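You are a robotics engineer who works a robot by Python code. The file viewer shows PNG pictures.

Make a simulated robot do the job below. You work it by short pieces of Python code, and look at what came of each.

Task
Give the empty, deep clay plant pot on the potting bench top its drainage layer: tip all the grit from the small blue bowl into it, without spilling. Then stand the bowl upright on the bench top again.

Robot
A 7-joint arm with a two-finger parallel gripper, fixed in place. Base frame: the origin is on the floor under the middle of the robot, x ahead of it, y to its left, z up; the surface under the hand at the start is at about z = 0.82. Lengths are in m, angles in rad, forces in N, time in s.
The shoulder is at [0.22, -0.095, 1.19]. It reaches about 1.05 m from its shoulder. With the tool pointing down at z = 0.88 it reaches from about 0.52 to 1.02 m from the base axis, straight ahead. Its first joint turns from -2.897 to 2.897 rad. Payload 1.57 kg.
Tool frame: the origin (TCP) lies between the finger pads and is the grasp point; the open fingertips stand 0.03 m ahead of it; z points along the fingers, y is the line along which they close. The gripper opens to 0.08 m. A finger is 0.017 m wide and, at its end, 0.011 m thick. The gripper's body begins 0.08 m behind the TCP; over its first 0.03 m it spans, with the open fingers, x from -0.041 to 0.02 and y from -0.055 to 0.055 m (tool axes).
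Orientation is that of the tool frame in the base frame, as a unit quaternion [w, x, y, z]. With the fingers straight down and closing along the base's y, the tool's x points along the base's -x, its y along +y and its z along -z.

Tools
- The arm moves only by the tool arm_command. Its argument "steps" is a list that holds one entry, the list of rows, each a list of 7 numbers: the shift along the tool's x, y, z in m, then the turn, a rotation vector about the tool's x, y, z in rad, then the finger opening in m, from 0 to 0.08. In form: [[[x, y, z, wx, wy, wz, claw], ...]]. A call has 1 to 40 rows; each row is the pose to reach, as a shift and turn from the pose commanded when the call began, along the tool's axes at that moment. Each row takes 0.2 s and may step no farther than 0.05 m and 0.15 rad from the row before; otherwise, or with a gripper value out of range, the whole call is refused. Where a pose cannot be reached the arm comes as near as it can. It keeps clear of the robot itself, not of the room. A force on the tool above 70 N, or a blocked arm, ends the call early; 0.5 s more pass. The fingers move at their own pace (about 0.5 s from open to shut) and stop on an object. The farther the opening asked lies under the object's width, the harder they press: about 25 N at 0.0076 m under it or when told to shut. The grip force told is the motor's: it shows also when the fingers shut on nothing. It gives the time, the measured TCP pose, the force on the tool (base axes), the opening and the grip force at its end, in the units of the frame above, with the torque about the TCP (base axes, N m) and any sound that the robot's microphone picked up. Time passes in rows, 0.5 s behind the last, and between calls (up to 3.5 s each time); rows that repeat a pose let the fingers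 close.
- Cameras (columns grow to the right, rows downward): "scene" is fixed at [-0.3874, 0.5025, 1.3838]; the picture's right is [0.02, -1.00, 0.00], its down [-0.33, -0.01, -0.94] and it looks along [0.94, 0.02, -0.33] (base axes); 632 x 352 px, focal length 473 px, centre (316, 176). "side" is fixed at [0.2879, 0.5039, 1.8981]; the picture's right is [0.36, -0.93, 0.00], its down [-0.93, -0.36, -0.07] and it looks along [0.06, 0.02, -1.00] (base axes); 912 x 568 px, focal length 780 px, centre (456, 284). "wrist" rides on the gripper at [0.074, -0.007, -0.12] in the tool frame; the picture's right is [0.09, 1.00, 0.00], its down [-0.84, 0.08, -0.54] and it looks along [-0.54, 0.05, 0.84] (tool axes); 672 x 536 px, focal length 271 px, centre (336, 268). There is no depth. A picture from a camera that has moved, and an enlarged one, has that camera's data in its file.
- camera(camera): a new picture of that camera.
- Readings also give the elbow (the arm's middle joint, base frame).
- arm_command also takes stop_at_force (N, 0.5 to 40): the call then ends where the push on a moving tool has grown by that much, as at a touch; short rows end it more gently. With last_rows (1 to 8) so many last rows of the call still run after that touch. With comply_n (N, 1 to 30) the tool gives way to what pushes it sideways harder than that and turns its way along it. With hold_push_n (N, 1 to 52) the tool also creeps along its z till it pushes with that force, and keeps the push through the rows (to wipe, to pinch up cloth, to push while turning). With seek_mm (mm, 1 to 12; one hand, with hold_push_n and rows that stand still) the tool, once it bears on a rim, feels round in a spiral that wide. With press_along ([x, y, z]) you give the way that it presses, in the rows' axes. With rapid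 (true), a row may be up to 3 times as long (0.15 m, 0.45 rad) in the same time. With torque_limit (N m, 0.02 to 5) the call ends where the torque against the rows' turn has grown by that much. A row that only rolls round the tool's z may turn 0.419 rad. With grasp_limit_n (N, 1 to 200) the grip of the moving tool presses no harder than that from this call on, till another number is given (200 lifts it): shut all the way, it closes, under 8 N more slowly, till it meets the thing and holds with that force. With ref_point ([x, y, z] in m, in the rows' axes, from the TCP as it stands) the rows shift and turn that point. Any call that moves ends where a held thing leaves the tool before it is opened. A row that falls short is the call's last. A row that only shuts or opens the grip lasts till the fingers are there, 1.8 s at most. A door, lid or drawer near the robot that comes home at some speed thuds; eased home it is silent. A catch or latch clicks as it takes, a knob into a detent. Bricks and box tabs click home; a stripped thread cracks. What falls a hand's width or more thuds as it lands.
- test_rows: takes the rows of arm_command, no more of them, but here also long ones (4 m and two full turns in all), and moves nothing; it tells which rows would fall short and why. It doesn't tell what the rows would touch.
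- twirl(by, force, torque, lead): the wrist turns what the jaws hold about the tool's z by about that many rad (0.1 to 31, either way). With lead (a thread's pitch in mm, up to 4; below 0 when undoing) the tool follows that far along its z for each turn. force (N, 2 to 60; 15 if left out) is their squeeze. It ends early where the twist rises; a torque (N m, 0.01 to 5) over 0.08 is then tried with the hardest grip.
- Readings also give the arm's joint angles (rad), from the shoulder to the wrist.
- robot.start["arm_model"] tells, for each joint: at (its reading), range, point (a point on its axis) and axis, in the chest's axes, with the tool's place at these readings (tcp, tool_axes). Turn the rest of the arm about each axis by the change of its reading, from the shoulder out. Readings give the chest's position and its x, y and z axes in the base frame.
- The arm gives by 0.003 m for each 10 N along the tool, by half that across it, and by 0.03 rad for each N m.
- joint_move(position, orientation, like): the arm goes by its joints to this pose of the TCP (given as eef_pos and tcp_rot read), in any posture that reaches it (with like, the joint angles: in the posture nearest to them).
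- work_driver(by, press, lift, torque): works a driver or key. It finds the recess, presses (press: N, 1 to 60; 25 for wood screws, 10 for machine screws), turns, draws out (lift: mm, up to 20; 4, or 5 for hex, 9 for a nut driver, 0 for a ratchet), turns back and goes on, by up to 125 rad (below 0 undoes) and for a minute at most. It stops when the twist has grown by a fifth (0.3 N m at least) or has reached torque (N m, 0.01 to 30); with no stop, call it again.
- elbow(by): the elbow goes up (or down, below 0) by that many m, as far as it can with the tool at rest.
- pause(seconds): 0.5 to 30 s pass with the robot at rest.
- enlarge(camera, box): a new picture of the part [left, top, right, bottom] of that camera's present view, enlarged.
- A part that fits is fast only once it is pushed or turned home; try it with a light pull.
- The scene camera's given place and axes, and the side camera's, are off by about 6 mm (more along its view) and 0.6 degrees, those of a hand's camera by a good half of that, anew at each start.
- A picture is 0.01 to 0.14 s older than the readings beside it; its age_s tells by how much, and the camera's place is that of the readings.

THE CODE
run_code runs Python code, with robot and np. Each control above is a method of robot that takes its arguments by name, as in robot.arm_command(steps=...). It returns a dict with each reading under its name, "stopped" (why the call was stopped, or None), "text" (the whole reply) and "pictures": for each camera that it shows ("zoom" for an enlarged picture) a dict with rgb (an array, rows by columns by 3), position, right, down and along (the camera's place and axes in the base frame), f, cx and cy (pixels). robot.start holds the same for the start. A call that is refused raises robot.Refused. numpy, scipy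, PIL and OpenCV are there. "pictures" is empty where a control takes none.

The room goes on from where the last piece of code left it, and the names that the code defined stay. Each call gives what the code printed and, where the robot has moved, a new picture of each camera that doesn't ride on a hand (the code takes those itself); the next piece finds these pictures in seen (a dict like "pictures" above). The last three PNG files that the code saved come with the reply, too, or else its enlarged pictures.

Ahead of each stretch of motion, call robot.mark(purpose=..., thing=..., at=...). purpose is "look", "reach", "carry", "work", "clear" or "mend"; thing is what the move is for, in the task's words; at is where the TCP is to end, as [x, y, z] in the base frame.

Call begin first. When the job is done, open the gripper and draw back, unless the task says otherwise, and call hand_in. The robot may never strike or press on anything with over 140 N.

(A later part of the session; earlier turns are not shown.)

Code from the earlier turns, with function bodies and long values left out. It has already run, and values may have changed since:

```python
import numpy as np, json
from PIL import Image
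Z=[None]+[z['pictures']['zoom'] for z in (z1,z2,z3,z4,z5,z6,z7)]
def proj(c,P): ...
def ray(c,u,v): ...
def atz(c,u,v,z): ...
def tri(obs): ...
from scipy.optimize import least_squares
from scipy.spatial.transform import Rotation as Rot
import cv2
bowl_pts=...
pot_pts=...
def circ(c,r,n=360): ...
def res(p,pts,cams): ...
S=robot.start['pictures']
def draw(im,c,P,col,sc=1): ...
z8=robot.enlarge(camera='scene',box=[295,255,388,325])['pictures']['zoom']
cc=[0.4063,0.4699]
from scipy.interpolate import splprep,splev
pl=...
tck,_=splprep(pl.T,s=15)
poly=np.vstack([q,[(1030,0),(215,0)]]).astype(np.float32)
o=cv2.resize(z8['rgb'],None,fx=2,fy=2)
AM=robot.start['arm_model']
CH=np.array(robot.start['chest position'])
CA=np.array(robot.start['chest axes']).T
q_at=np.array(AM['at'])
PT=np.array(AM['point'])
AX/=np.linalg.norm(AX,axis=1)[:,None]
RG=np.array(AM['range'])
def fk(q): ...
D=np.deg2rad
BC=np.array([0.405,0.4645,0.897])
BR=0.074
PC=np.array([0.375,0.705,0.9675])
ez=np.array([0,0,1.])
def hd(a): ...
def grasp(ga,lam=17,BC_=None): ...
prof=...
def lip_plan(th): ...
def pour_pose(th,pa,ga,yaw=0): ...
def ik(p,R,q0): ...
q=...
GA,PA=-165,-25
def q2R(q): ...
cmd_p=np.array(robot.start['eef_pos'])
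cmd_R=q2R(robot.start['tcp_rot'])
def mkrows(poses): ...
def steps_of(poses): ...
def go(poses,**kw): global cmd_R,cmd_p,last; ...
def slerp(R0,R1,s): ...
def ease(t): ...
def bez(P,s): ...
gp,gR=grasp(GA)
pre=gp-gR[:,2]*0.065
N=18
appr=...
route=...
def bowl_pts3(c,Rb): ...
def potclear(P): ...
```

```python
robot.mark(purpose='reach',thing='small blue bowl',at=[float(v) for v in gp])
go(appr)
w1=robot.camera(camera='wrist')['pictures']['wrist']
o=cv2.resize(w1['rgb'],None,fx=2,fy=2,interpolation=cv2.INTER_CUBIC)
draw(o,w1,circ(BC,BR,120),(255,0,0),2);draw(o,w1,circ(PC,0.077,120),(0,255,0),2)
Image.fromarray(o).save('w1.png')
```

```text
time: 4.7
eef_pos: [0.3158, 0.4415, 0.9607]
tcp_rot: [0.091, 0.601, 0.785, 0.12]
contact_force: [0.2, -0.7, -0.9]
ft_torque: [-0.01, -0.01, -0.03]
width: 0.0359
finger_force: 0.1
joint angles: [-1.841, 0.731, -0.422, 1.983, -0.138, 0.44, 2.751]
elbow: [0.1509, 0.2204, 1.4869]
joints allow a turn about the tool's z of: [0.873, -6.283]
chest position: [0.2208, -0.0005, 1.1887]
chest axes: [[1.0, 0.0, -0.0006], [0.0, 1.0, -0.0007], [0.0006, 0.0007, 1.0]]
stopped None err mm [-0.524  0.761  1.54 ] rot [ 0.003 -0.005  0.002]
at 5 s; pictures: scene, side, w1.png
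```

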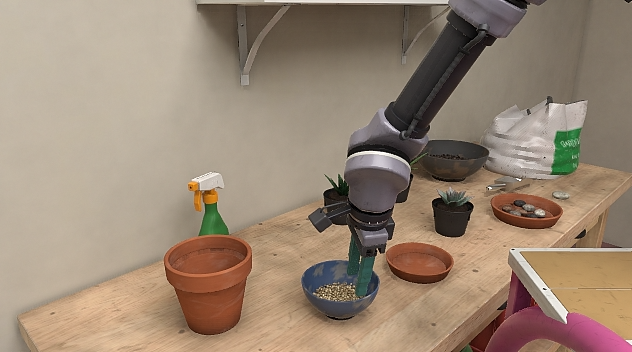

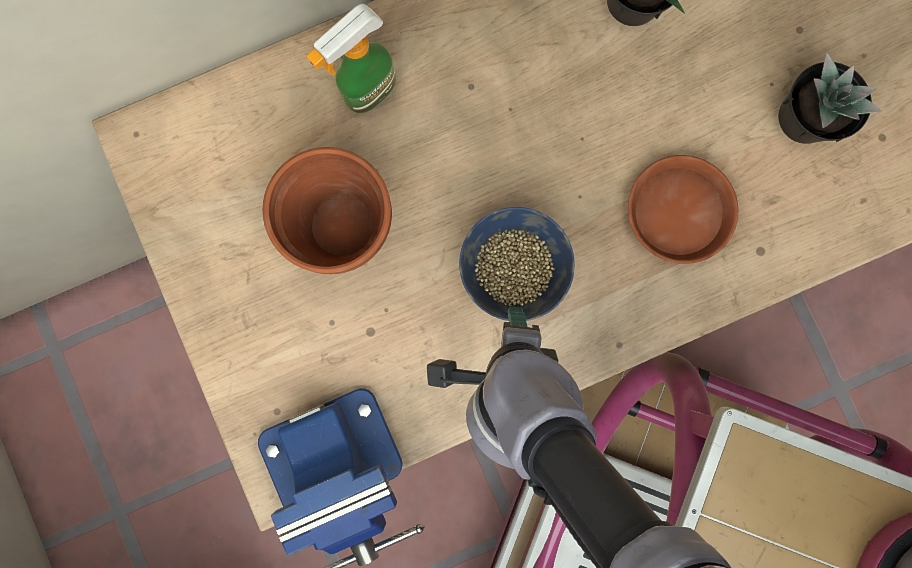

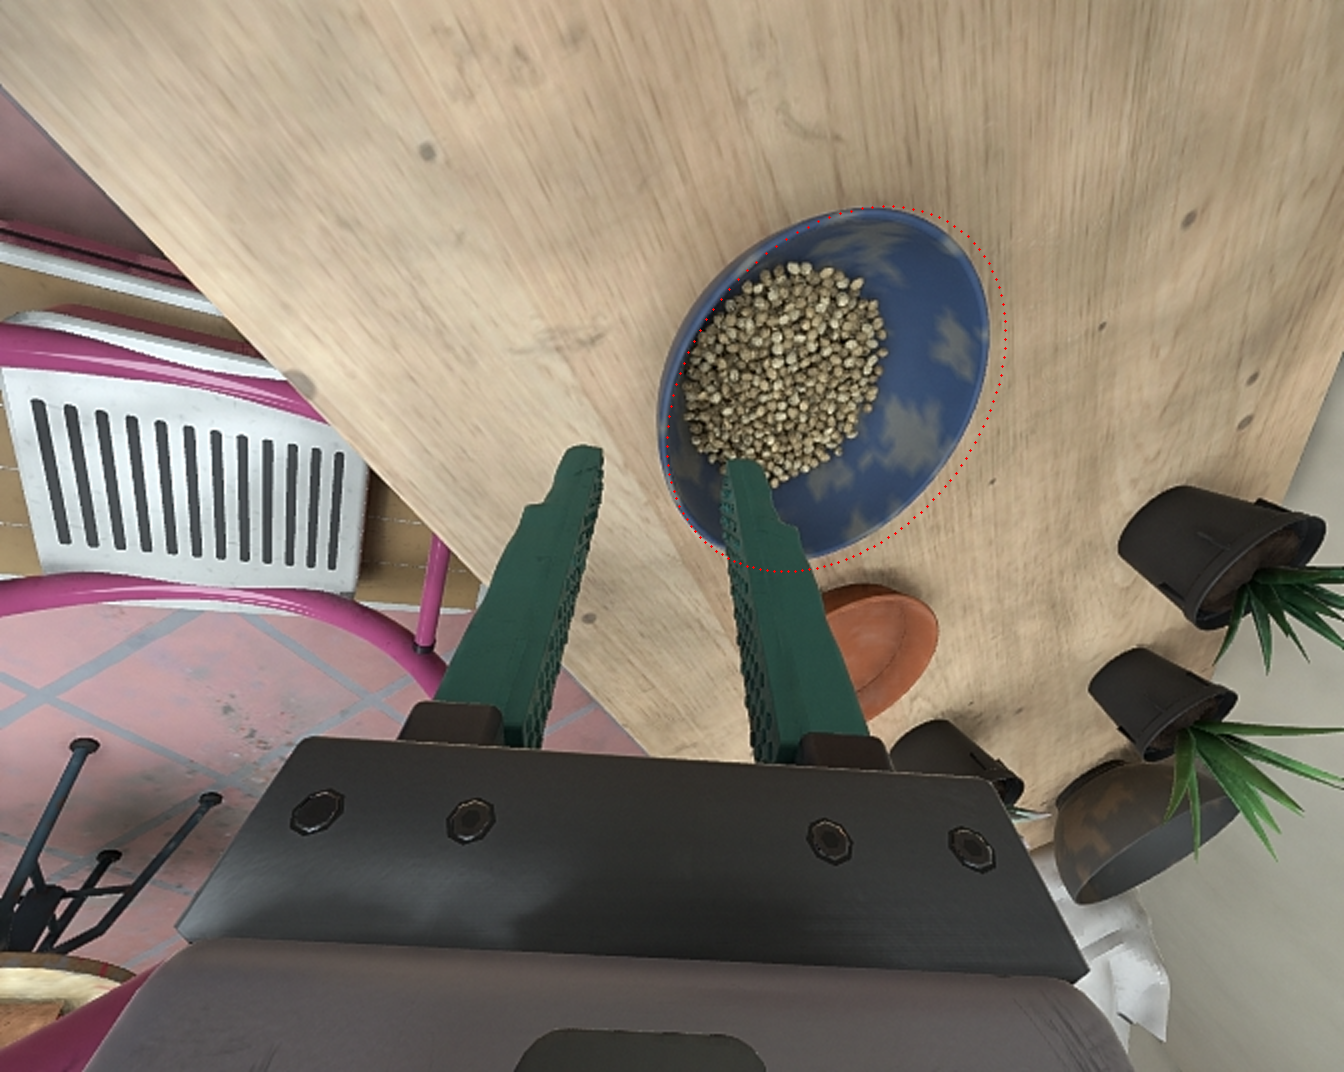

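```python
r1=robot.camera(camera='wrist');w1=r1['pictures']['wrist']
print(r1['text'])
T1p,T1R=np.array(last['eef_pos']),q2R(last['tcp_rot'])
if 'eef_pos' in r1: T1p,T1R=np.array(r1['eef_pos']),q2R(r1['tcp_rot'])
print('cam in tool',T1R.T@(w1['position']-T1p)*1000, q2R(robot.start['tcp_rot']).T@(S['wrist']['position']-robot.start['eef_pos'])*1000)
za=robot.enlarge(camera='wrist',box=[270,90,520,295])['pictures']['zoom']
zb=robot.enlarge(camera='scene',box=[315,240,405,310])['pictures']['zoom']
zc=robot.enlarge(camera='side',box=[460,270,580,365])['pictures']['zoom']
def tips(p,R,w):
    return np.array([p+R@np.array([x,sy*(w/2+t),0.03]) for sy in (-1,1) for x in (-.0085,.0085) for t in (0,0.011)])
for n,c in (('a',za),('b',zb),('c',zc)):
    o=cv2.resize(c['rgb'],None,fx=2,fy=2,interpolation=cv2.INTER_CUBIC) if n!='c' else c['rgb'].copy()
    sc=1 if n=='c' else 2
    for u,v in proj(c,tips(T1p,T1R,0.0359)): cv2.circle(o,(int(u*sc),int(v*sc)),2,(255,0,0),-1)
    print(proj(c,tips(T1p,T1R,0.0359))*sc)
    Image.fromarray(o).save(f'z{n}.png')
```

```text
taken
cam in tool [  71.714   -6.422 -119.326] [  74.043   -7.7   -121.352]
[[207.234 805.823]
 [114.227 798.2  ]
 [212.064 671.977]
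 [113.681 663.464]
 [506.74  830.369]
 [597.294 837.791]
 [528.635 699.366]
 [624.275 707.641]]
[[682.063 555.314]
 [702.562 606.449]
 [586.884 569.095]
 [606.461 620.63 ]
 [618.082 395.71 ]
 [599.324 348.918]
 [525.794 408.274]
 [507.887 361.136]]
[[438.35  429.315]
 [432.02  479.509]
 [356.916 420.617]
 [350.801 470.829]
 [459.244 263.643]
 [465.718 212.303]
 [377.099 254.887]
 [383.354 203.528]]
at 5 s; pictures: za.png, zb.png, zc.png
```

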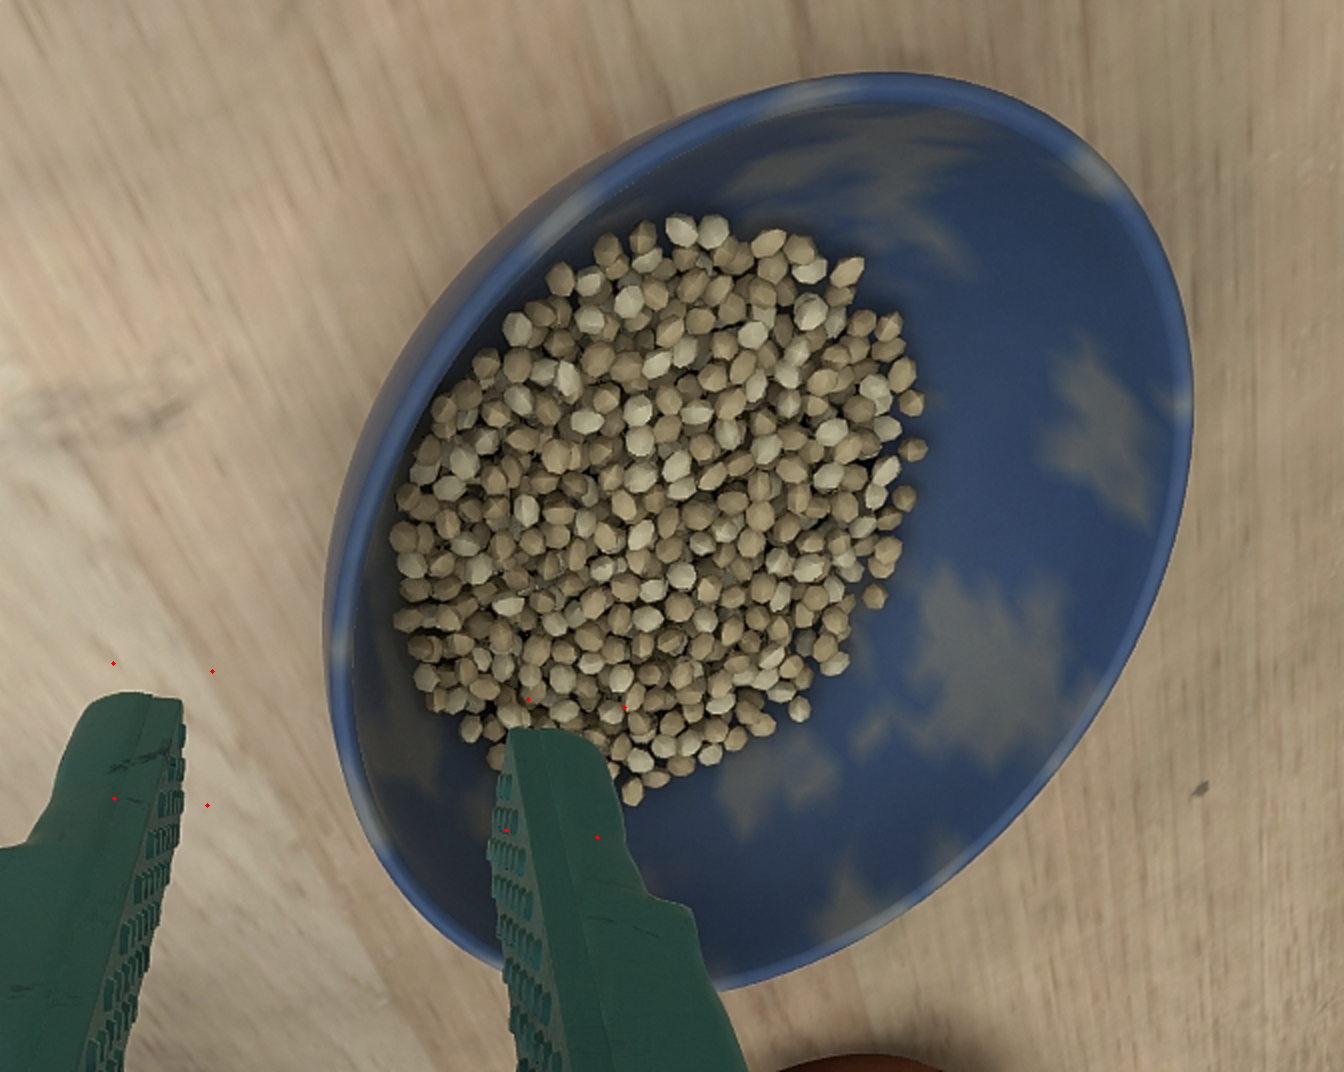

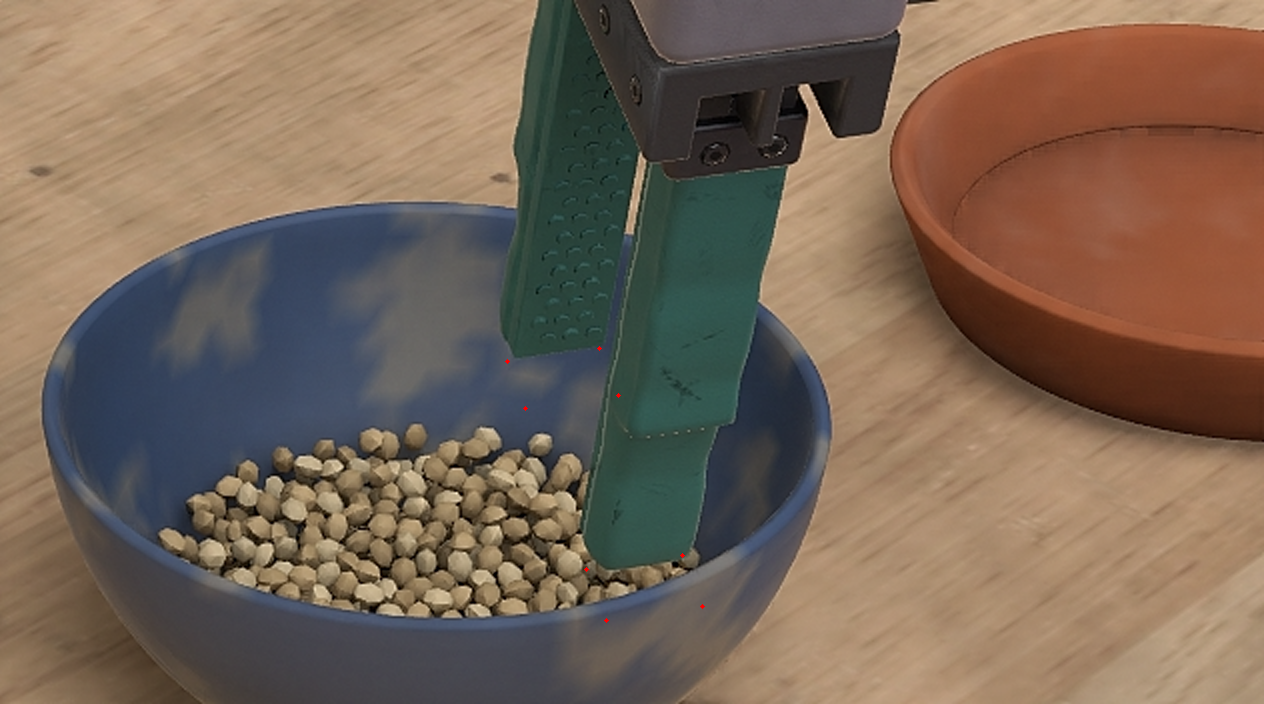

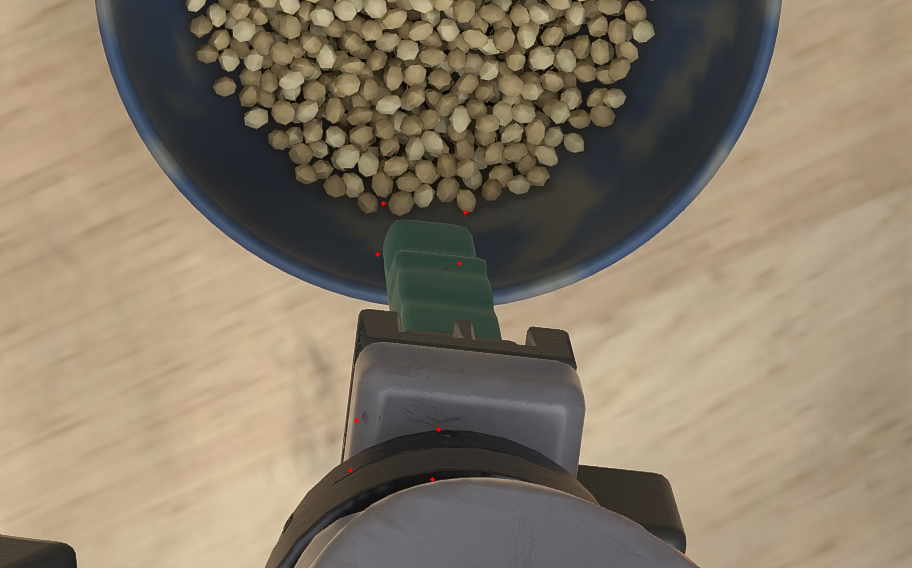

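```python
side1=seen['side'];scene0=S['scene'];wr0=S['wrist']
def blob(c,u,v,r=5):
    g=cv2.cvtColor(c['rgb'],cv2.COLOR_RGB2GRAY).astype(np.float32)
    d=cv2.GaussianBlur(g,(0,0),4)-cv2.GaussianBlur(g,(0,0),1.2)
    u,v=int(round(u)),int(round(v))
    if u<r+3 or v<r+3 or u>g.shape[1]-r-4 or v>g.shape[0]-r-4: return None
    p=d[v-r:v+r+1,u-r:u+r+1];j,i=np.unravel_index(p.argmax(),p.shape);uu,vv=u-r+i,v-r+j
    p=np.maximum(d[vv-3:vv+4,uu-3:uu+4]-0.5*d[vv,uu],0)
    if p.sum()<=0: return None
    return np.array([uu+(p.sum(0)@np.arange(-3,4))/p.sum(),vv+(p.sum(1)@np.arange(-3,4))/p.sum(),d[vv,uu]])
KN=[]
for u,v in ((371,331),(332,323),(619,345),(471,87),(511,109),(580,197),(136,134),(799,30),(881,137),(760,251),(502,422)):
    b=blob(side1,u,v);P=atz(side1,b[0],b[1],0.82);row={'side':b}
    for n,c in (('scene',scene0),('w0',wr0),('w1',w1)):
        if (P-c['position'])@c['along']<0.05: continue
        uv=proj(c,P)[0];bb=blob(c,*uv,r=6)
        if bb is not None: row[n]=np.r_[bb,bb[:2]-uv]
    KN.append((P,row));print(len(KN)-1,P,row)
print(fk(np.array(last['joint angles']))[0],T1p)
Rc0=np.stack([wr0['right'],wr0['down'],wr0['along']],1);Rc1=np.stack([w1['right'],w1['down'],w1['along']],1)
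Rct=q2R(robot.start['tcp_rot']).T@Rc0
Rt1=Rc1@Rct.T;print(Rot.from_matrix(Rt1@gR.T).as_rotvec(), (w1['position']-Rt1@np.array([0.074,-0.0074,-0.1205])-pre)*1000)
```

```text
0 [0.251 0.617 0.82 ] {'side': array([369.703, 332.267,  32.606]), 'w0': array([539.755,  52.583,  34.283,   0.617,   0.727])}
1 [0.245 0.671 0.82 ] {'side': array([331.511, 322.324,  36.43 ]), 'w0': array([570.899,  51.053,  32.611,   1.368,   0.097])}
2 [0.359 0.291 0.82 ] {'side': array([618.949, 344.89 ,  29.184]), 'scene': array([433.206, 324.061,  29.179,  -2.737,  -6.077]), 'w0': array([353.268, 103.429,  26.961,   0.434,   1.507]), 'w1': array([294.208, 308.917,  29.693,   1.081,  -0.08 ])}
3 [0.624 0.612 0.82 ] {'side': array([470.78 ,  86.431,  31.764]), 'scene': array([274.492, 254.143,  22.192,  -3.559,  -4.796]), 'w0': array([465.941, 237.707,  24.647,   1.21 ,   0.843]), 'w1': array([594.089, 109.474,  27.391,  -0.035,   1.245])}
4 [0.614 0.549 0.82 ] {'side': array([510.047, 109.07 ,  25.815]), 'scene': array([301.518, 256.323,  10.872,  -2.507,  -4.969]), 'w0': array([442.098, 231.41 ,  13.262,   0.317,   0.317]), 'w1': array([550.488, 162.809,  23.707,  -0.125,   1.141])}
5 [0.533 0.414 0.82 ] {'side': array([579.504, 196.353,  25.346]), 'scene': array([369.962, 272.806,  15.758,   6.981,  -7.081]), 'w0': array([396.542, 195.304,  11.045,   0.624,   0.625]), 'w1': array([452.651, 249.119,  20.613,   6.941,   2.769])}
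6 [0.391 1.026 0.82 ] {'side': array([135.786, 133.979,  38.03 ]), 'scene': array([ 52.057, 312.96 ,  23.331,  -4.454,  -2.882])}
7 [0.869 0.208 0.82 ] {'side': array([799.182,  29.656,  23.264]), 'scene': array([421.914, 212.815,  11.109,  -3.657,  -5.522]), 'w0': array([297.057, 293.542,  33.42 ,  -6.278,  -6.441]), 'w1': array([509.182, 354.965,  16.119,   0.996,   0.616])}
8 [0.765 0.048 0.82 ] {'side': array([882.022, 137.397,  31.69 ]), 'scene': array([489.62 , 228.872,  13.281,  -3.805,  -5.936]), 'w0': array([251.73 , 266.805,  22.035,   6.224,   0.637]), 'w1': array([433.522, 398.199,   0.711,  -2.679,  -4.744])}
9 [0.552 0.155 0.82 ] {'side': array([759.191, 250.551,  29.414]), 'scene': array([474.8  , 270.448,  31.735,  -2.72 ,  -5.978]), 'w0': array([284.674, 193.411,  35.737,   0.488,   0.811]), 'w1': array([376.86 , 369.798,  45.788,  -0.892,  -5.665])}
10 [0.204 0.397 0.82 ] {'side': array([506.573, 423.154,   2.503]), 'w1': array([141.441, 192.256,  39.522,  -3.448,  -4.676])}
[0.316 0.439 0.961] [0.316 0.442 0.961]
[ 0.    -0.003  0.   ] [ 0.93  -1.495  0.697]
at 5 s; pictures: none, as the robot has not moved
```

```python
def adj(c,e):
    M=np.stack([c['right'],c['down'],c['along']],1)
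    M2=M@Rot.from_rotvec(e[3:6]).as_matrix()
    d=dict(c);d['position']=c['position']+M@e[:3];d['right'],d['down'],d['along']=M2.T
    return d
good={0:['w0'],1:['w0'],2:['scene','w0','w1'],3:['scene','w0','w1'],4:['scene','w0','w1'],5:['w0'],6:['scene'],7:['scene','w1'],8:['scene'],9:['scene','w0']}
Tp=w1['position']-Rt1@np.array([0.074,-0.0074,-0.1205]);Tp=(Tp*2+T1p+fk(np.array(last['joint angles']))[0])/4;TR=Rt1
za_mid=np.array([(890,87),(1095,178),(1184,405),(1132,630),(1025,799),(848,938),(482,950),(372,825),(341,655),(362,520),(430,372),(545,236),(680,137),(800,96)])/2
def F(x):
    es,ed,ew,e0,e1=x[:6],x[6:12],x[12:18],x[18:24],x[24:30];b=x[30:34];p=x[34:38];tz=x[38];K=x[39:].reshape(-1,2)
    r=[es/np.array([.004,.004,.008,.007,.007,.007]),ed/np.array([.004,.004,.008,.007,.007,.007]),ew/np.array([.002,.002,.004,.004,.004,.004]),e0/np.array([.001]*3+[.002]*3),e1/np.array([.0007]*3+[.002]*3)]
    C={'side':adj(side1,ed),'scene':adj(scene0,es),'w0':adj(wr0,ew+e0),'w1':adj(w1,ew+e1)}
    for k,(i,L) in zip(K,good.items()):
        for n in ['side']+L: r.append((proj(C[n],[k[0],k[1],tz])[0]-(KN[i][1][n][:2]+0.5))/0.5)
    ZZ={1:adj(Z[1],ed),4:adj(Z[4],ed),2:adj(Z[2],es),3:adj(Z[3],es),6:adj(Z[6],ew+e0),7:adj(Z[7],ew+e0),8:adj(za,ew+e1)}
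    r.append(res(b,{1:bowl_pts[1],6:bowl_pts[6]},ZZ)/0.0005);r.append(res(b+np.array([0,0,0,0.0007]),{2:bowl_pts[2]},ZZ)/0.001)
    r.append(res(b-np.array([0,0,0,0.0017]),{8:za_mid},ZZ)/0.0005)
    r.append(res(p,{4:pot_pts[4],7:pot_pts[7]},ZZ)/0.001);r.append(res(p,{3:pot_pts[3]},ZZ)/0.002)
    hw=0.0359/2+0.0006
    r.append(((proj(ZZ[8],[Tp+TR@[.008,-hw,.03],Tp+TR@[.008,hw,.03]])*2-np.array([(182,699),(511,729)]))/np.array([5,10])).ravel())
    r.append(((proj(adj(zb,es),[Tp+TR@[.0085,hw,.03],Tp+TR@[-.0085,hw,.03]])*2-np.array([(514,358),(607,345)]))/8).ravel())
    r.append(((proj(adj(zc,ed),[Tp+TR@[0,hw+0.009,.027]])-np.array([(430,222)]))/8).ravel())
    return np.concatenate(r)
x0=np.r_[np.zeros(30),BC,BR,PC,0.077,0.82,np.array([KN[i][0][:2] for i in good]).ravel()]
sol=least_squares(F,x0,x_scale=0.001);x=sol.x
np.set_printoptions(precision=4)
sd=np.sqrt(np.diag(np.linalg.inv(sol.jac.T@sol.jac)))
print('scene',x[:6],'\nside',x[6:12],'\nwrist',x[12:18],'\nbowl',x[30:34],sd[30:34],'\npot',x[34:38],sd[34:38],'\ntable',x[38],sd[38],'rms',np.sqrt(np.mean(sol.fun**2)),np.abs(sol.fun).max(),sol.fun[-10:],Tp)
ES,ED,EW=x[:6],x[6:12],x[12:18]
```

```text
scene [ 0.0008  0.0034  0.0031 -0.0059  0.0051  0.005 ] 
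side [ 0.0002  0.0006 -0.0018  0.003  -0.0002 -0.0028] 
wrist [ 0.003  -0.0003 -0.0009  0.0008 -0.006  -0.0028] 
bowl [0.4076 0.465  0.8873 0.0748] [0.0007 0.0006 0.0012 0.0003] 
pot [0.3769 0.7077 0.9594 0.0774] [0.0011 0.0012 0.0014 0.0004] 
table 0.8191455963461444 0.0014461318316438831 rms 0.48746110900518846 1.5533241567647695 [ 1.1217 -0.0691 -0.3041 -0.2374 -0.2965  0.0245 -0.3847  0.0147  0.2759  1.0336] [0.3165 0.4398 0.9605]
at 5 s; pictures: none, as the robot has not moved
```

```python
BC=np.array([0.4076,0.465,0.888]);BR=0.0745;PC=np.array([0.377,0.7075,0.961]);TZ=0.8195
def grasp(ga,lam=17):
    g=hd(ga);z=-np.cos(D(lam))*ez-np.sin(D(lam))*g;y=-np.cos(D(lam))*g+np.sin(D(lam))*ez
    return BC+g*0.0735,np.stack([np.cross(y,z),y,z],1)
gp,gR=grasp(GA);print(gp)
robot.mark(purpose='reach',thing='small blue bowl',at=[float(v) for v in gp])
N=7
go([(bez([cmd_p,gp-gR[:,2]*0.04,gp],ease(i/N)),gR,0.028) for i in range(1,N+1)])
def wristview(name,box=None,cR=None):
    c=(robot.camera(camera='wrist')['pictures']['wrist'] if box is None else robot.enlarge(camera='wrist',box=box)['pictures']['zoom'])
    o=cv2.resize(c['rgb'],None,fx=2,fy=2,interpolation=cv2.INTER_CUBIC)
    if cR is not None:
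        draw(o,adj(c,EW),cR[0]+circ([0,0,-0.0007],0.0731,90)@cR[1].T,(255,0,0),2)
        P=circ(PC,0.077,90);P=P[(P-c['position'])@c['along']>0.02]
        if len(P): draw(o,adj(c,EW),P,(0,255,0),2)
    Image.fromarray(o).save(name);return c
w2=wristview('w2.png',cR=(BC,np.eye(3)))
zz=robot.enlarge(camera='scene',box=[290,240,400,330])['pictures']['zoom'];Image.fromarray(zz['rgb']).save('s2.png')
```

```text
[0.3366 0.446  0.888 ]
time: 6.5
eef_pos: [0.3342, 0.4477, 0.889]
tcp_rot: [0.09, 0.6, 0.786, 0.12]
contact_force: [-0.3, -0.1, 0.7]
ft_torque: [-0.01, 0.0, 0.03]
width: 0.0278
finger_force: 0.0
joint angles: [-1.803, 0.892, -0.422, 1.937, 0.058, 0.312, 2.639]
elbow: [0.1542, 0.2639, 1.4335]
joints allow a turn about the tool's z of: [1.396, -6.283]
chest position: [0.2208, -0.0003, 1.1887]
chest axes: [[1.0, 0.0, -0.0006], [0.0, 1.0, -0.0008], [0.0006, 0.0008, 1.0]]
stopped None err mm [-2.4045  1.7232  1.    ] rot [ 0.0036 -0.0036  0.0054]
at 6 s; pictures: scene, side, w2.png, s2.png
```

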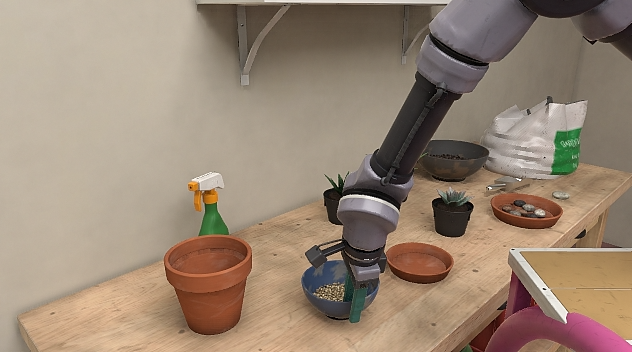

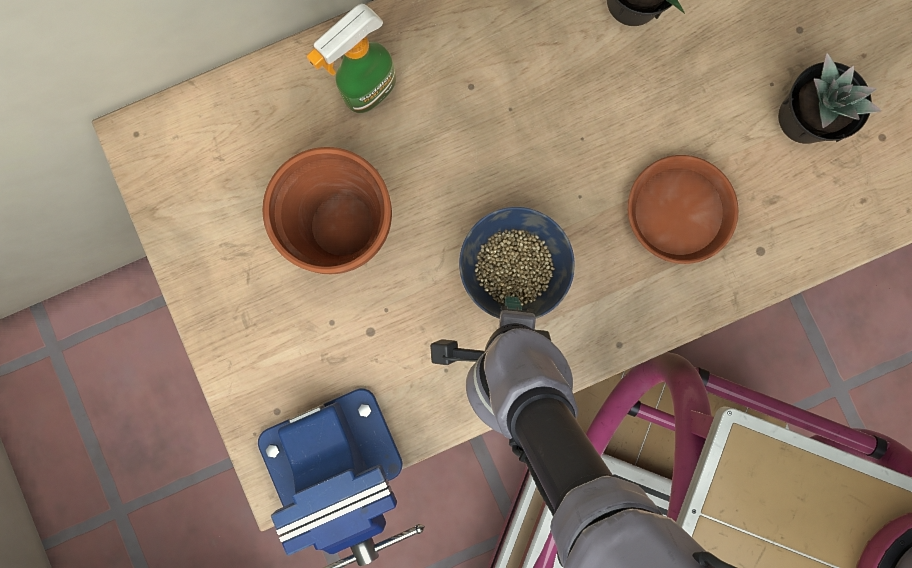

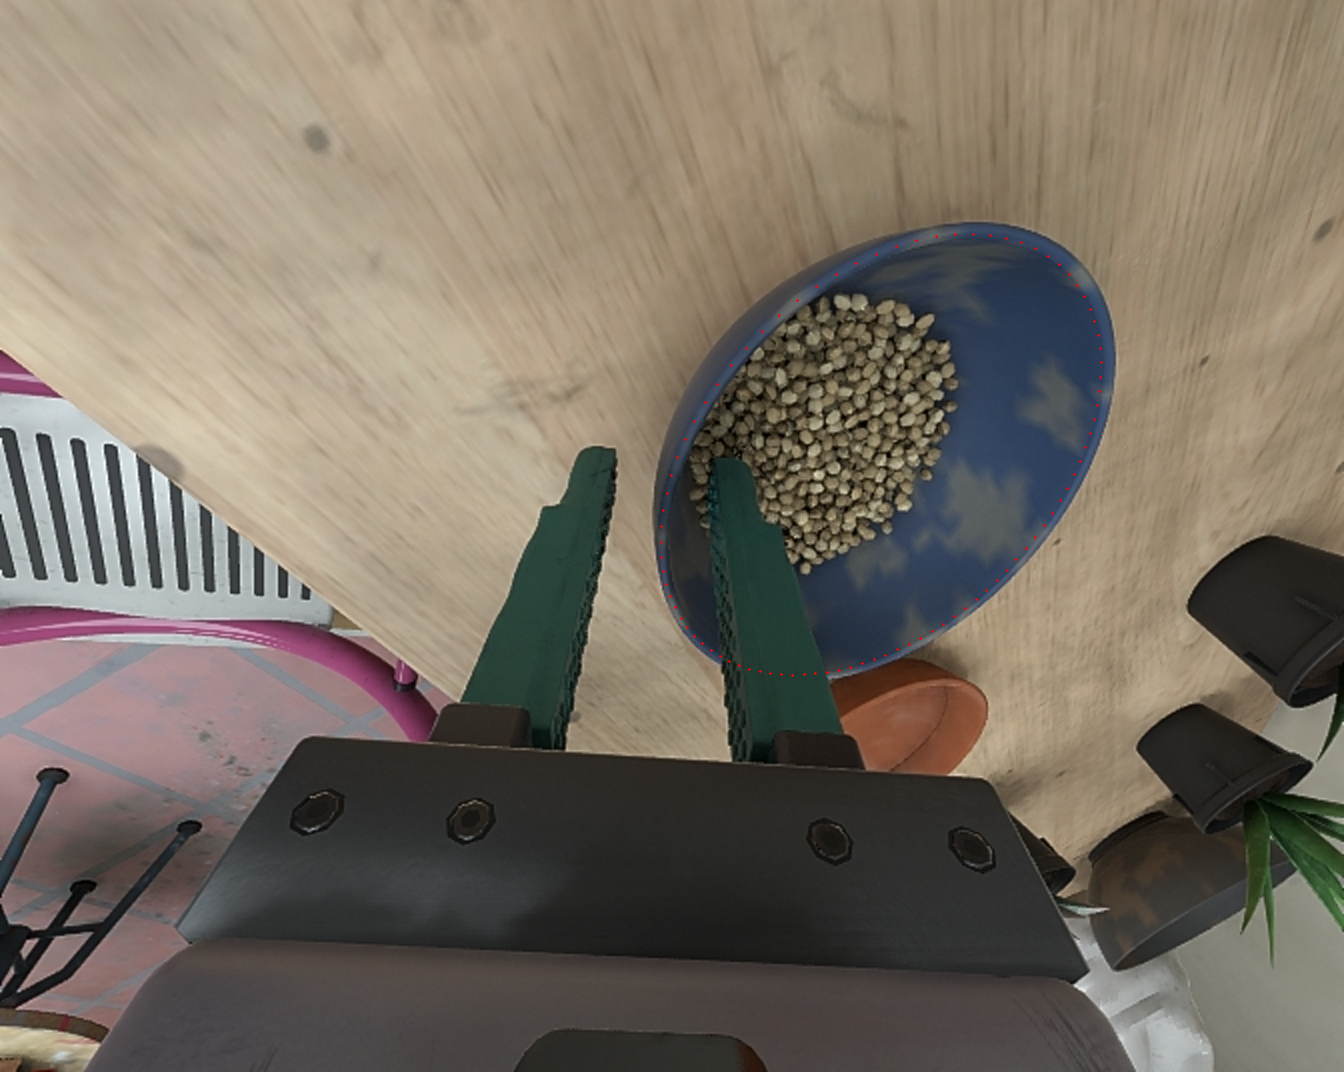

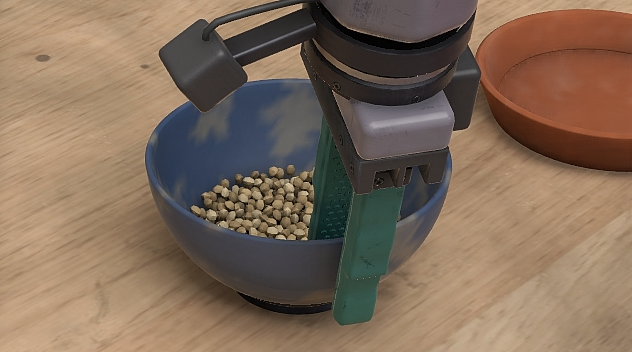

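```python
g2=gp+gR[:,1]*0.001+gR[:,2]*0.001
go([(g2,gR,0.016),(g2,gR,0.0),(g2,gR,0.0)])
w3=wristview('w3.png',box=[280,90,580,350],cR=(BC,np.eye(3)))
zz=robot.enlarge(camera='scene',box=[290,240,400,330])['pictures']['zoom'];Image.fromarray(zz['rgb']).save('s2.png')
```

```text
time: 7.5
eef_pos: [0.3374, 0.4472, 0.8898]
tcp_rot: [0.091, 0.599, 0.786, 0.118]
contact_force: [-1.5, 1.0, 0.2]
mean force: [-1.05, 0.64, 0.23]
ft_torque: [0.0, 0.06, 0.07]
width: 0.0101
finger_force: 24.9
joint angles: [-1.796, 0.894, -0.417, 1.936, 0.059, 0.311, 2.635]
elbow: [0.1549, 0.2641, 1.4346]
joints allow a turn about the tool's z of: [1.396, -6.283]
chest position: [0.2208, -0.0003, 1.1887]
chest axes: [[1.0, 0.0, -0.0006], [0.0, 1.0, -0.0008], [0.0006, 0.0008, 1.0]]
stopped None err mm [-0.4106  0.9     2.4639] rot [-0.0009 -0.003   0.0064]
at 8 s; pictures: scene, side, w3.png, s2.png
```

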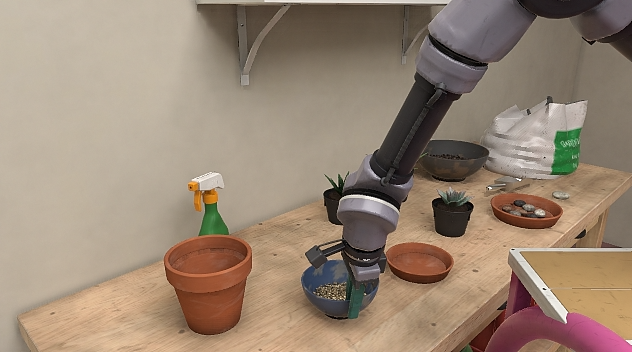

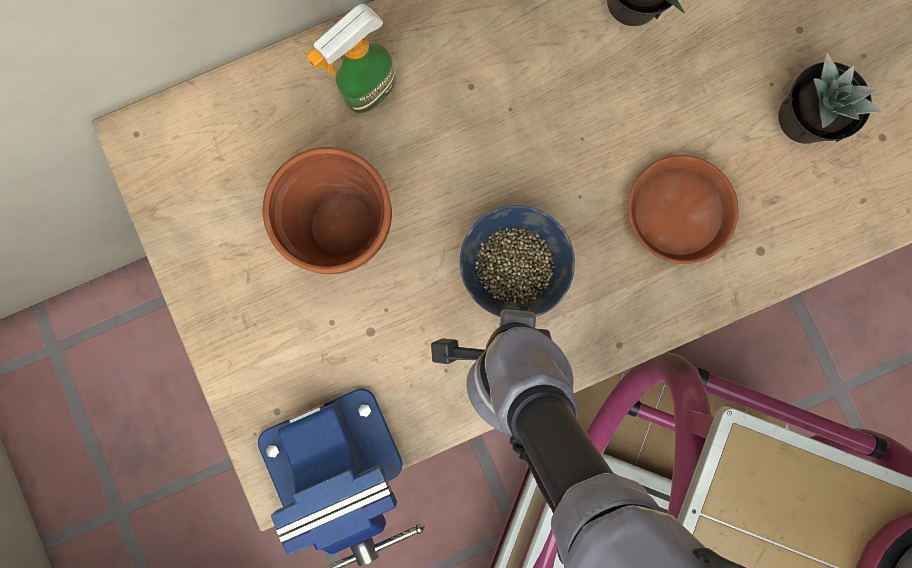

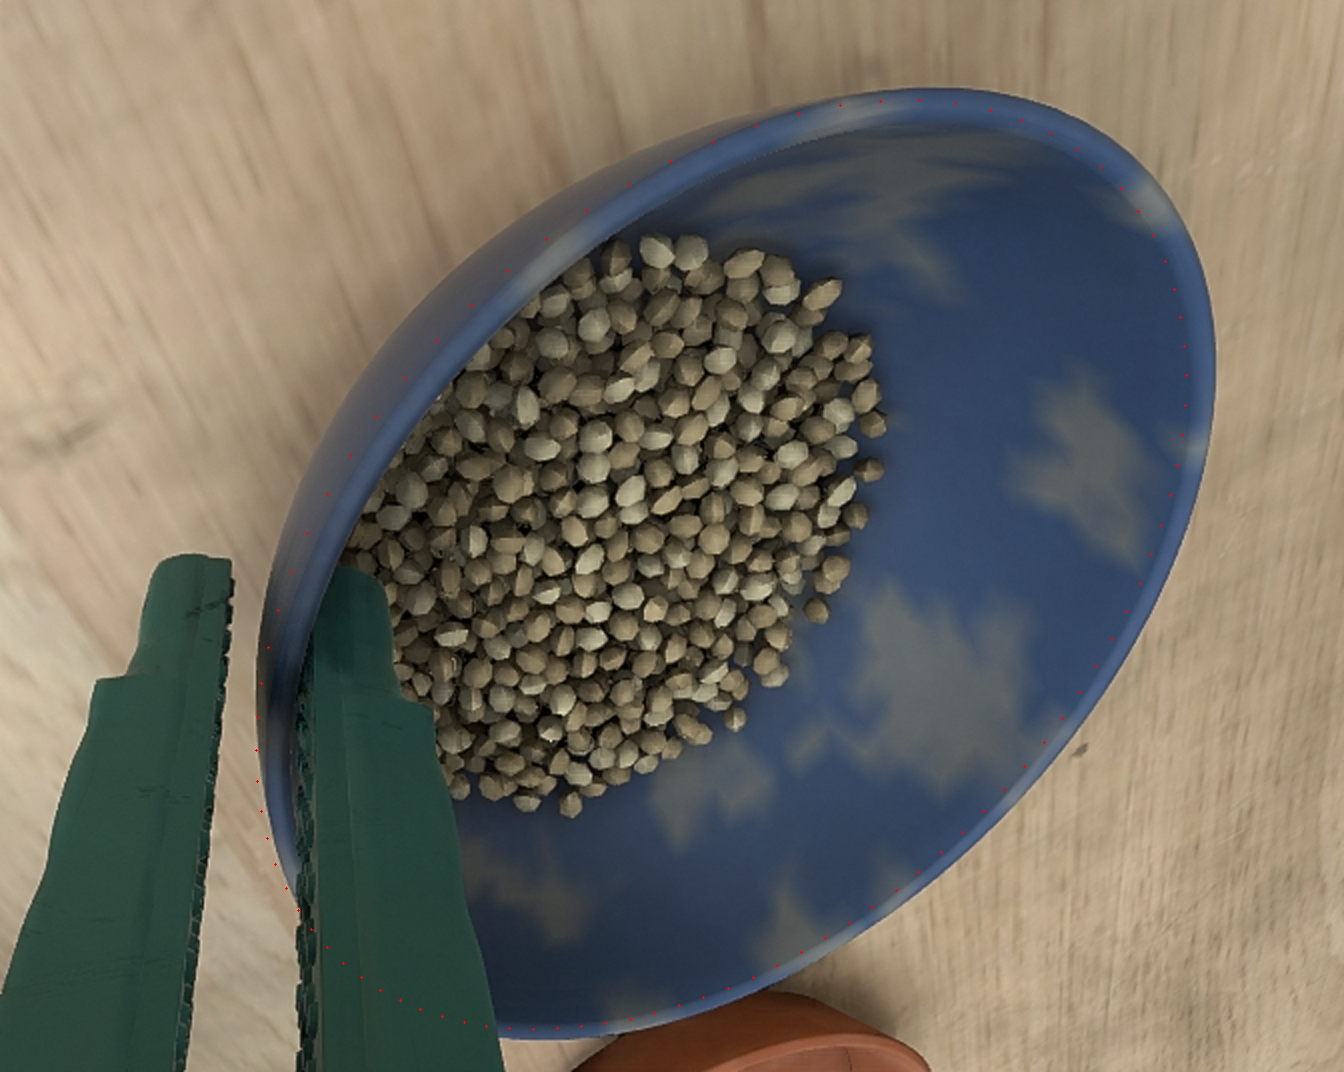

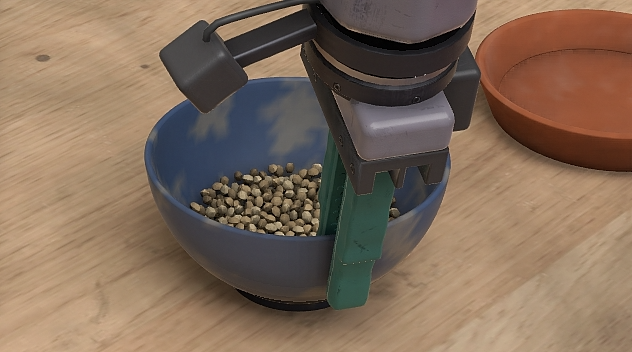

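```python
robot.mark(purpose='carry',thing='small blue bowl',at=[float(v) for v in pour_pose(20,PA,GA)[0]])
N=6
go([(g2+np.array([-0.002,0.003,0.05])*ease(i/N),gR,0.0) for i in range(1,N+1)])
w4=wristview('w4.png',box=[280,90,580,350],cR=(BC+cmd_p-gp,np.eye(3)))
zz=robot.enlarge(camera='scene',box=[280,215,410,330])['pictures']['zoom'];Image.fromarray(zz['rgb']).save('s2.png')
```

```text
time: 9.2
eef_pos: [0.3351, 0.4499, 0.9384]
tcp_rot: [0.09, 0.601, 0.785, 0.118]
contact_force: [-0.6, -1.5, -3.8]
ft_torque: [-0.1, 0.32, 0.03]
width: 0.0101
finger_force: 25.2
joint angles: [-1.831, 0.799, -0.463, 1.948, 0.026, 0.407, 2.595]
elbow: [0.1524, 0.2339, 1.4674]
joints allow a turn about the tool's z of: [1.047, -6.283]
chest position: [0.2209, -0.0003, 1.1887]
chest axes: [[1.0, 0.0, -0.0007], [0.0, 1.0, -0.0009], [0.0007, 0.0009, 1.0]]
stopped None err mm [-0.7106  0.6     1.0639] rot [ 0.0009 -0.0011  0.0022]
at 9 s; pictures: scene, side, w4.png, s2.png
```

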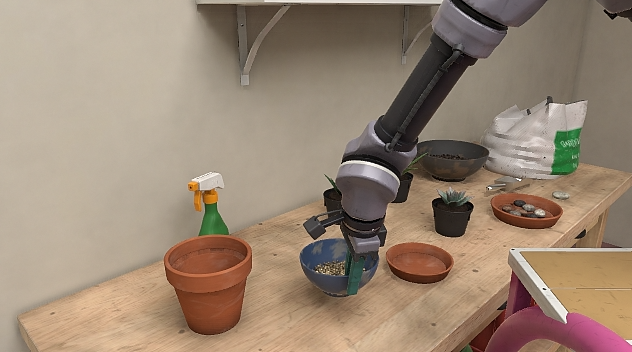

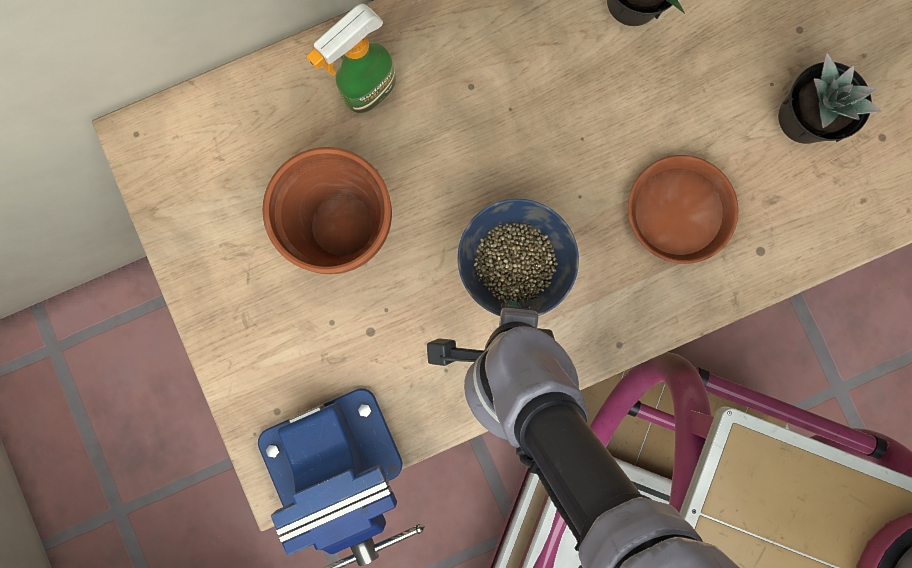

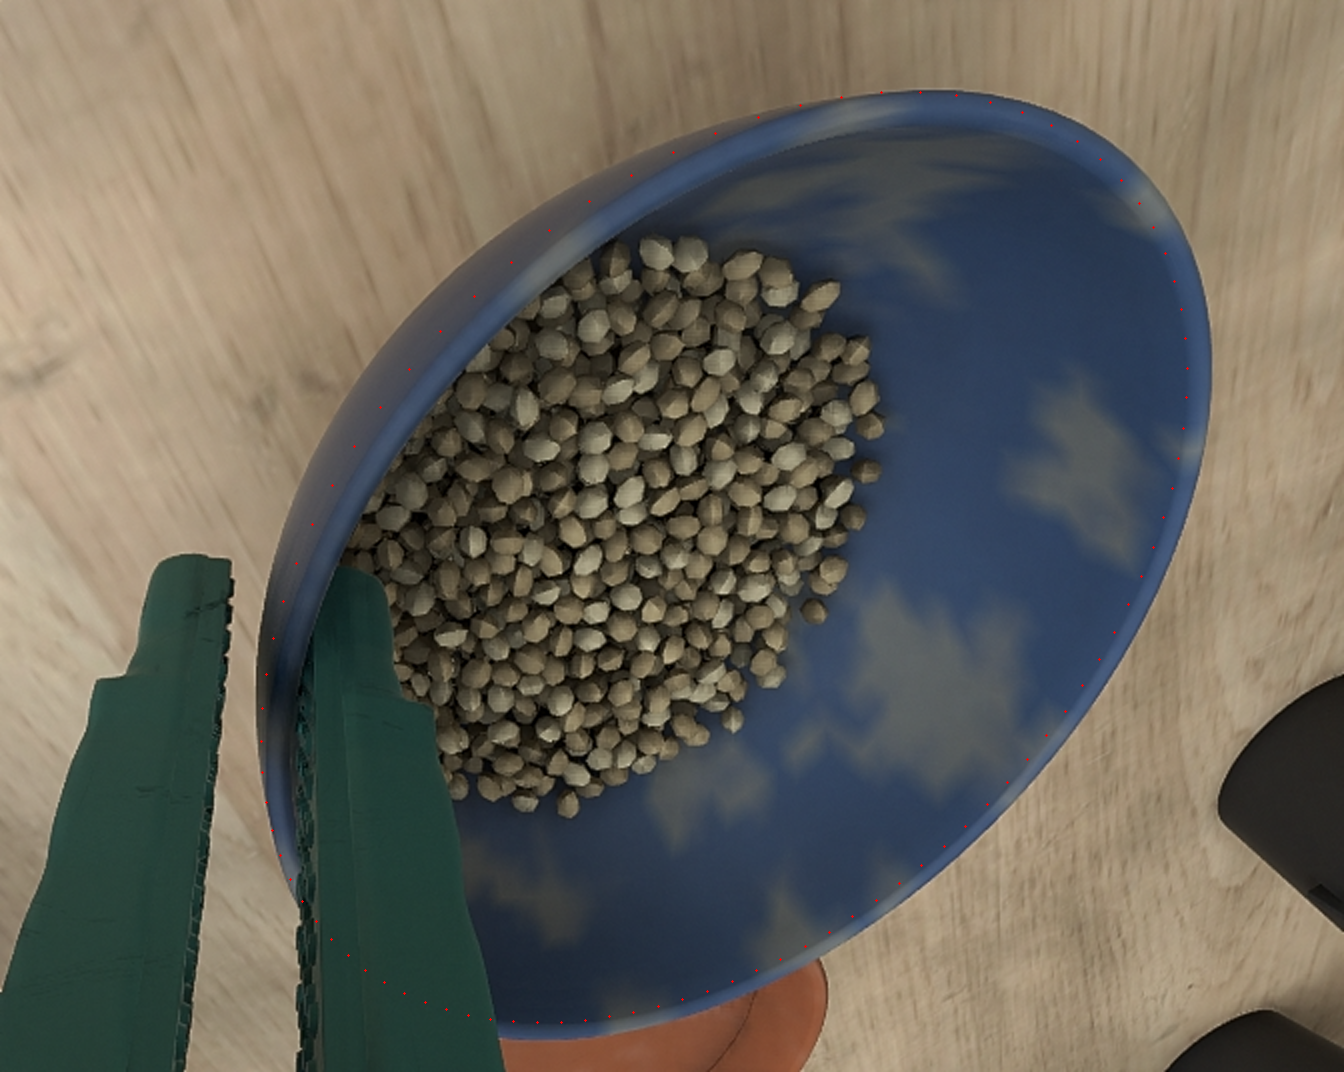

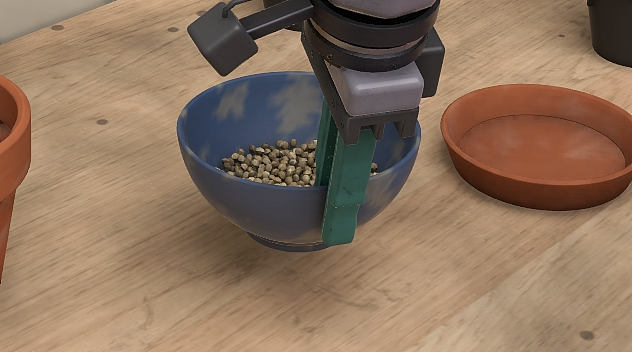

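```python
B_t=gR.T@(BC-gp+np.array([0.0025,0,-0.0015]));B_R=gR.T.copy()   # bowl in tool frame
def bowl_of(p,R): return p+R@B_t,R@B_R
def lip_plan(th):
    a=np.interp(th,[0,20,50,70,90,110,135],[-0.018,-0.018,-0.018,-0.017,-0.015,-0.014,-0.012])
    h=np.interp(th,[0,20,30,40,50,60,70,80,90,110,135],[0.1,0.074,0.059,0.046,0.035,0.026,0.017,0.009,0.003,0.0,0.002])
    return a,h
def pour_pose(th,pa=PA,ga=None):
    p=hd(pa);Rb=Rot.from_rotvec(np.cross(ez,p)*D(th)).as_matrix()
    a,h=lip_plan(th);c=PC+p*a+ez*h-Rb@(p*BR)
    R=Rb@B_R.T
    return c-R@B_t,R,c,Rb
p20,R20,_,_=pour_pose(20)
N=17
car=[]
for i in range(1,N+1):
    s=ease(i/N)
    car.append((bez([cmd_p,cmd_p+np.array([-0.005,0.01,0.15]),p20+np.array([0.035,-0.16,0.02]),p20],s),slerp(gR,R20,ease((i/N-0.5)/0.5)),0.0))
cl=[round(float(potclear(bowl_pts3(*bowl_of(p,R)))),3) for p,R,w in car];print(cl,steps_of(car))
print([round(float(potclear(bowl_pts3(*pour_pose(t)[2:]))),3) for t in range(20,140,5)])
t=robot.test_rows(steps=[mkrows(car+[(*pour_pose(t)[:2],0.0) for t in range(26,136,6)])])['text'];print(t)
if min(cl)>0.018 and 'every row' in t:
    robot.mark(purpose='carry',thing='small blue bowl',at=[float(v) for v in p20])
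    go(car)
    w5=wristview('w5.png',cR=bowl_of(cmd_p,cmd_R))
    zz=robot.enlarge(camera='scene',box=[90,150,300,340])['pictures']['zoom'];Image.fromarray(cv2.resize(zz['rgb'],None,fx=2,fy=2)).save('s2.png')
```

```text
[0.09, 0.088, 0.086, 0.084, 0.082, 0.079, 0.075, 0.07, 0.058, 0.05, 0.048, 0.044, 0.038, 0.032, 0.026, 0.023, 0.022] (np.float64(0.0322), 0.0611)
[0.022, 0.022, 0.024, 0.025, 0.023, 0.022, 0.021, 0.021, 0.021, 0.02, 0.02, 0.02, 0.02, 0.021, 0.023, 0.026, 0.026, 0.026, 0.025, 0.025, 0.025, 0.024, 0.024, 0.023]
every row is in reach
time: 13.1
eef_pos: [0.2277, 0.7271, 1.082]
tcp_rot: [-0.078, 0.618, 0.778, 0.079]
contact_force: [-0.6, -0.3, -3.8]
ft_torque: [-0.11, 0.24, 0.0]
width: 0.0101
finger_force: 25.0
joint angles: [-1.682, 1.037, -0.321, 0.864, 0.003, 1.25, 2.4]
elbow: [0.1873, 0.2993, 1.3793]
joints allow a turn about the tool's z of: [0.873, -5.76]
chest position: [0.221, 0.0021, 1.189]
chest axes: [[1.0, 0.0, -0.0006], [0.0, 1.0, -0.0014], [0.0006, 0.0014, 1.0]]
stopped None err mm [0.2908 3.1394 0.0778] rot [-0.0002 -0.0024 -0.0006]
at 13 s; pictures: scene, side, w5.png, s2.png
```

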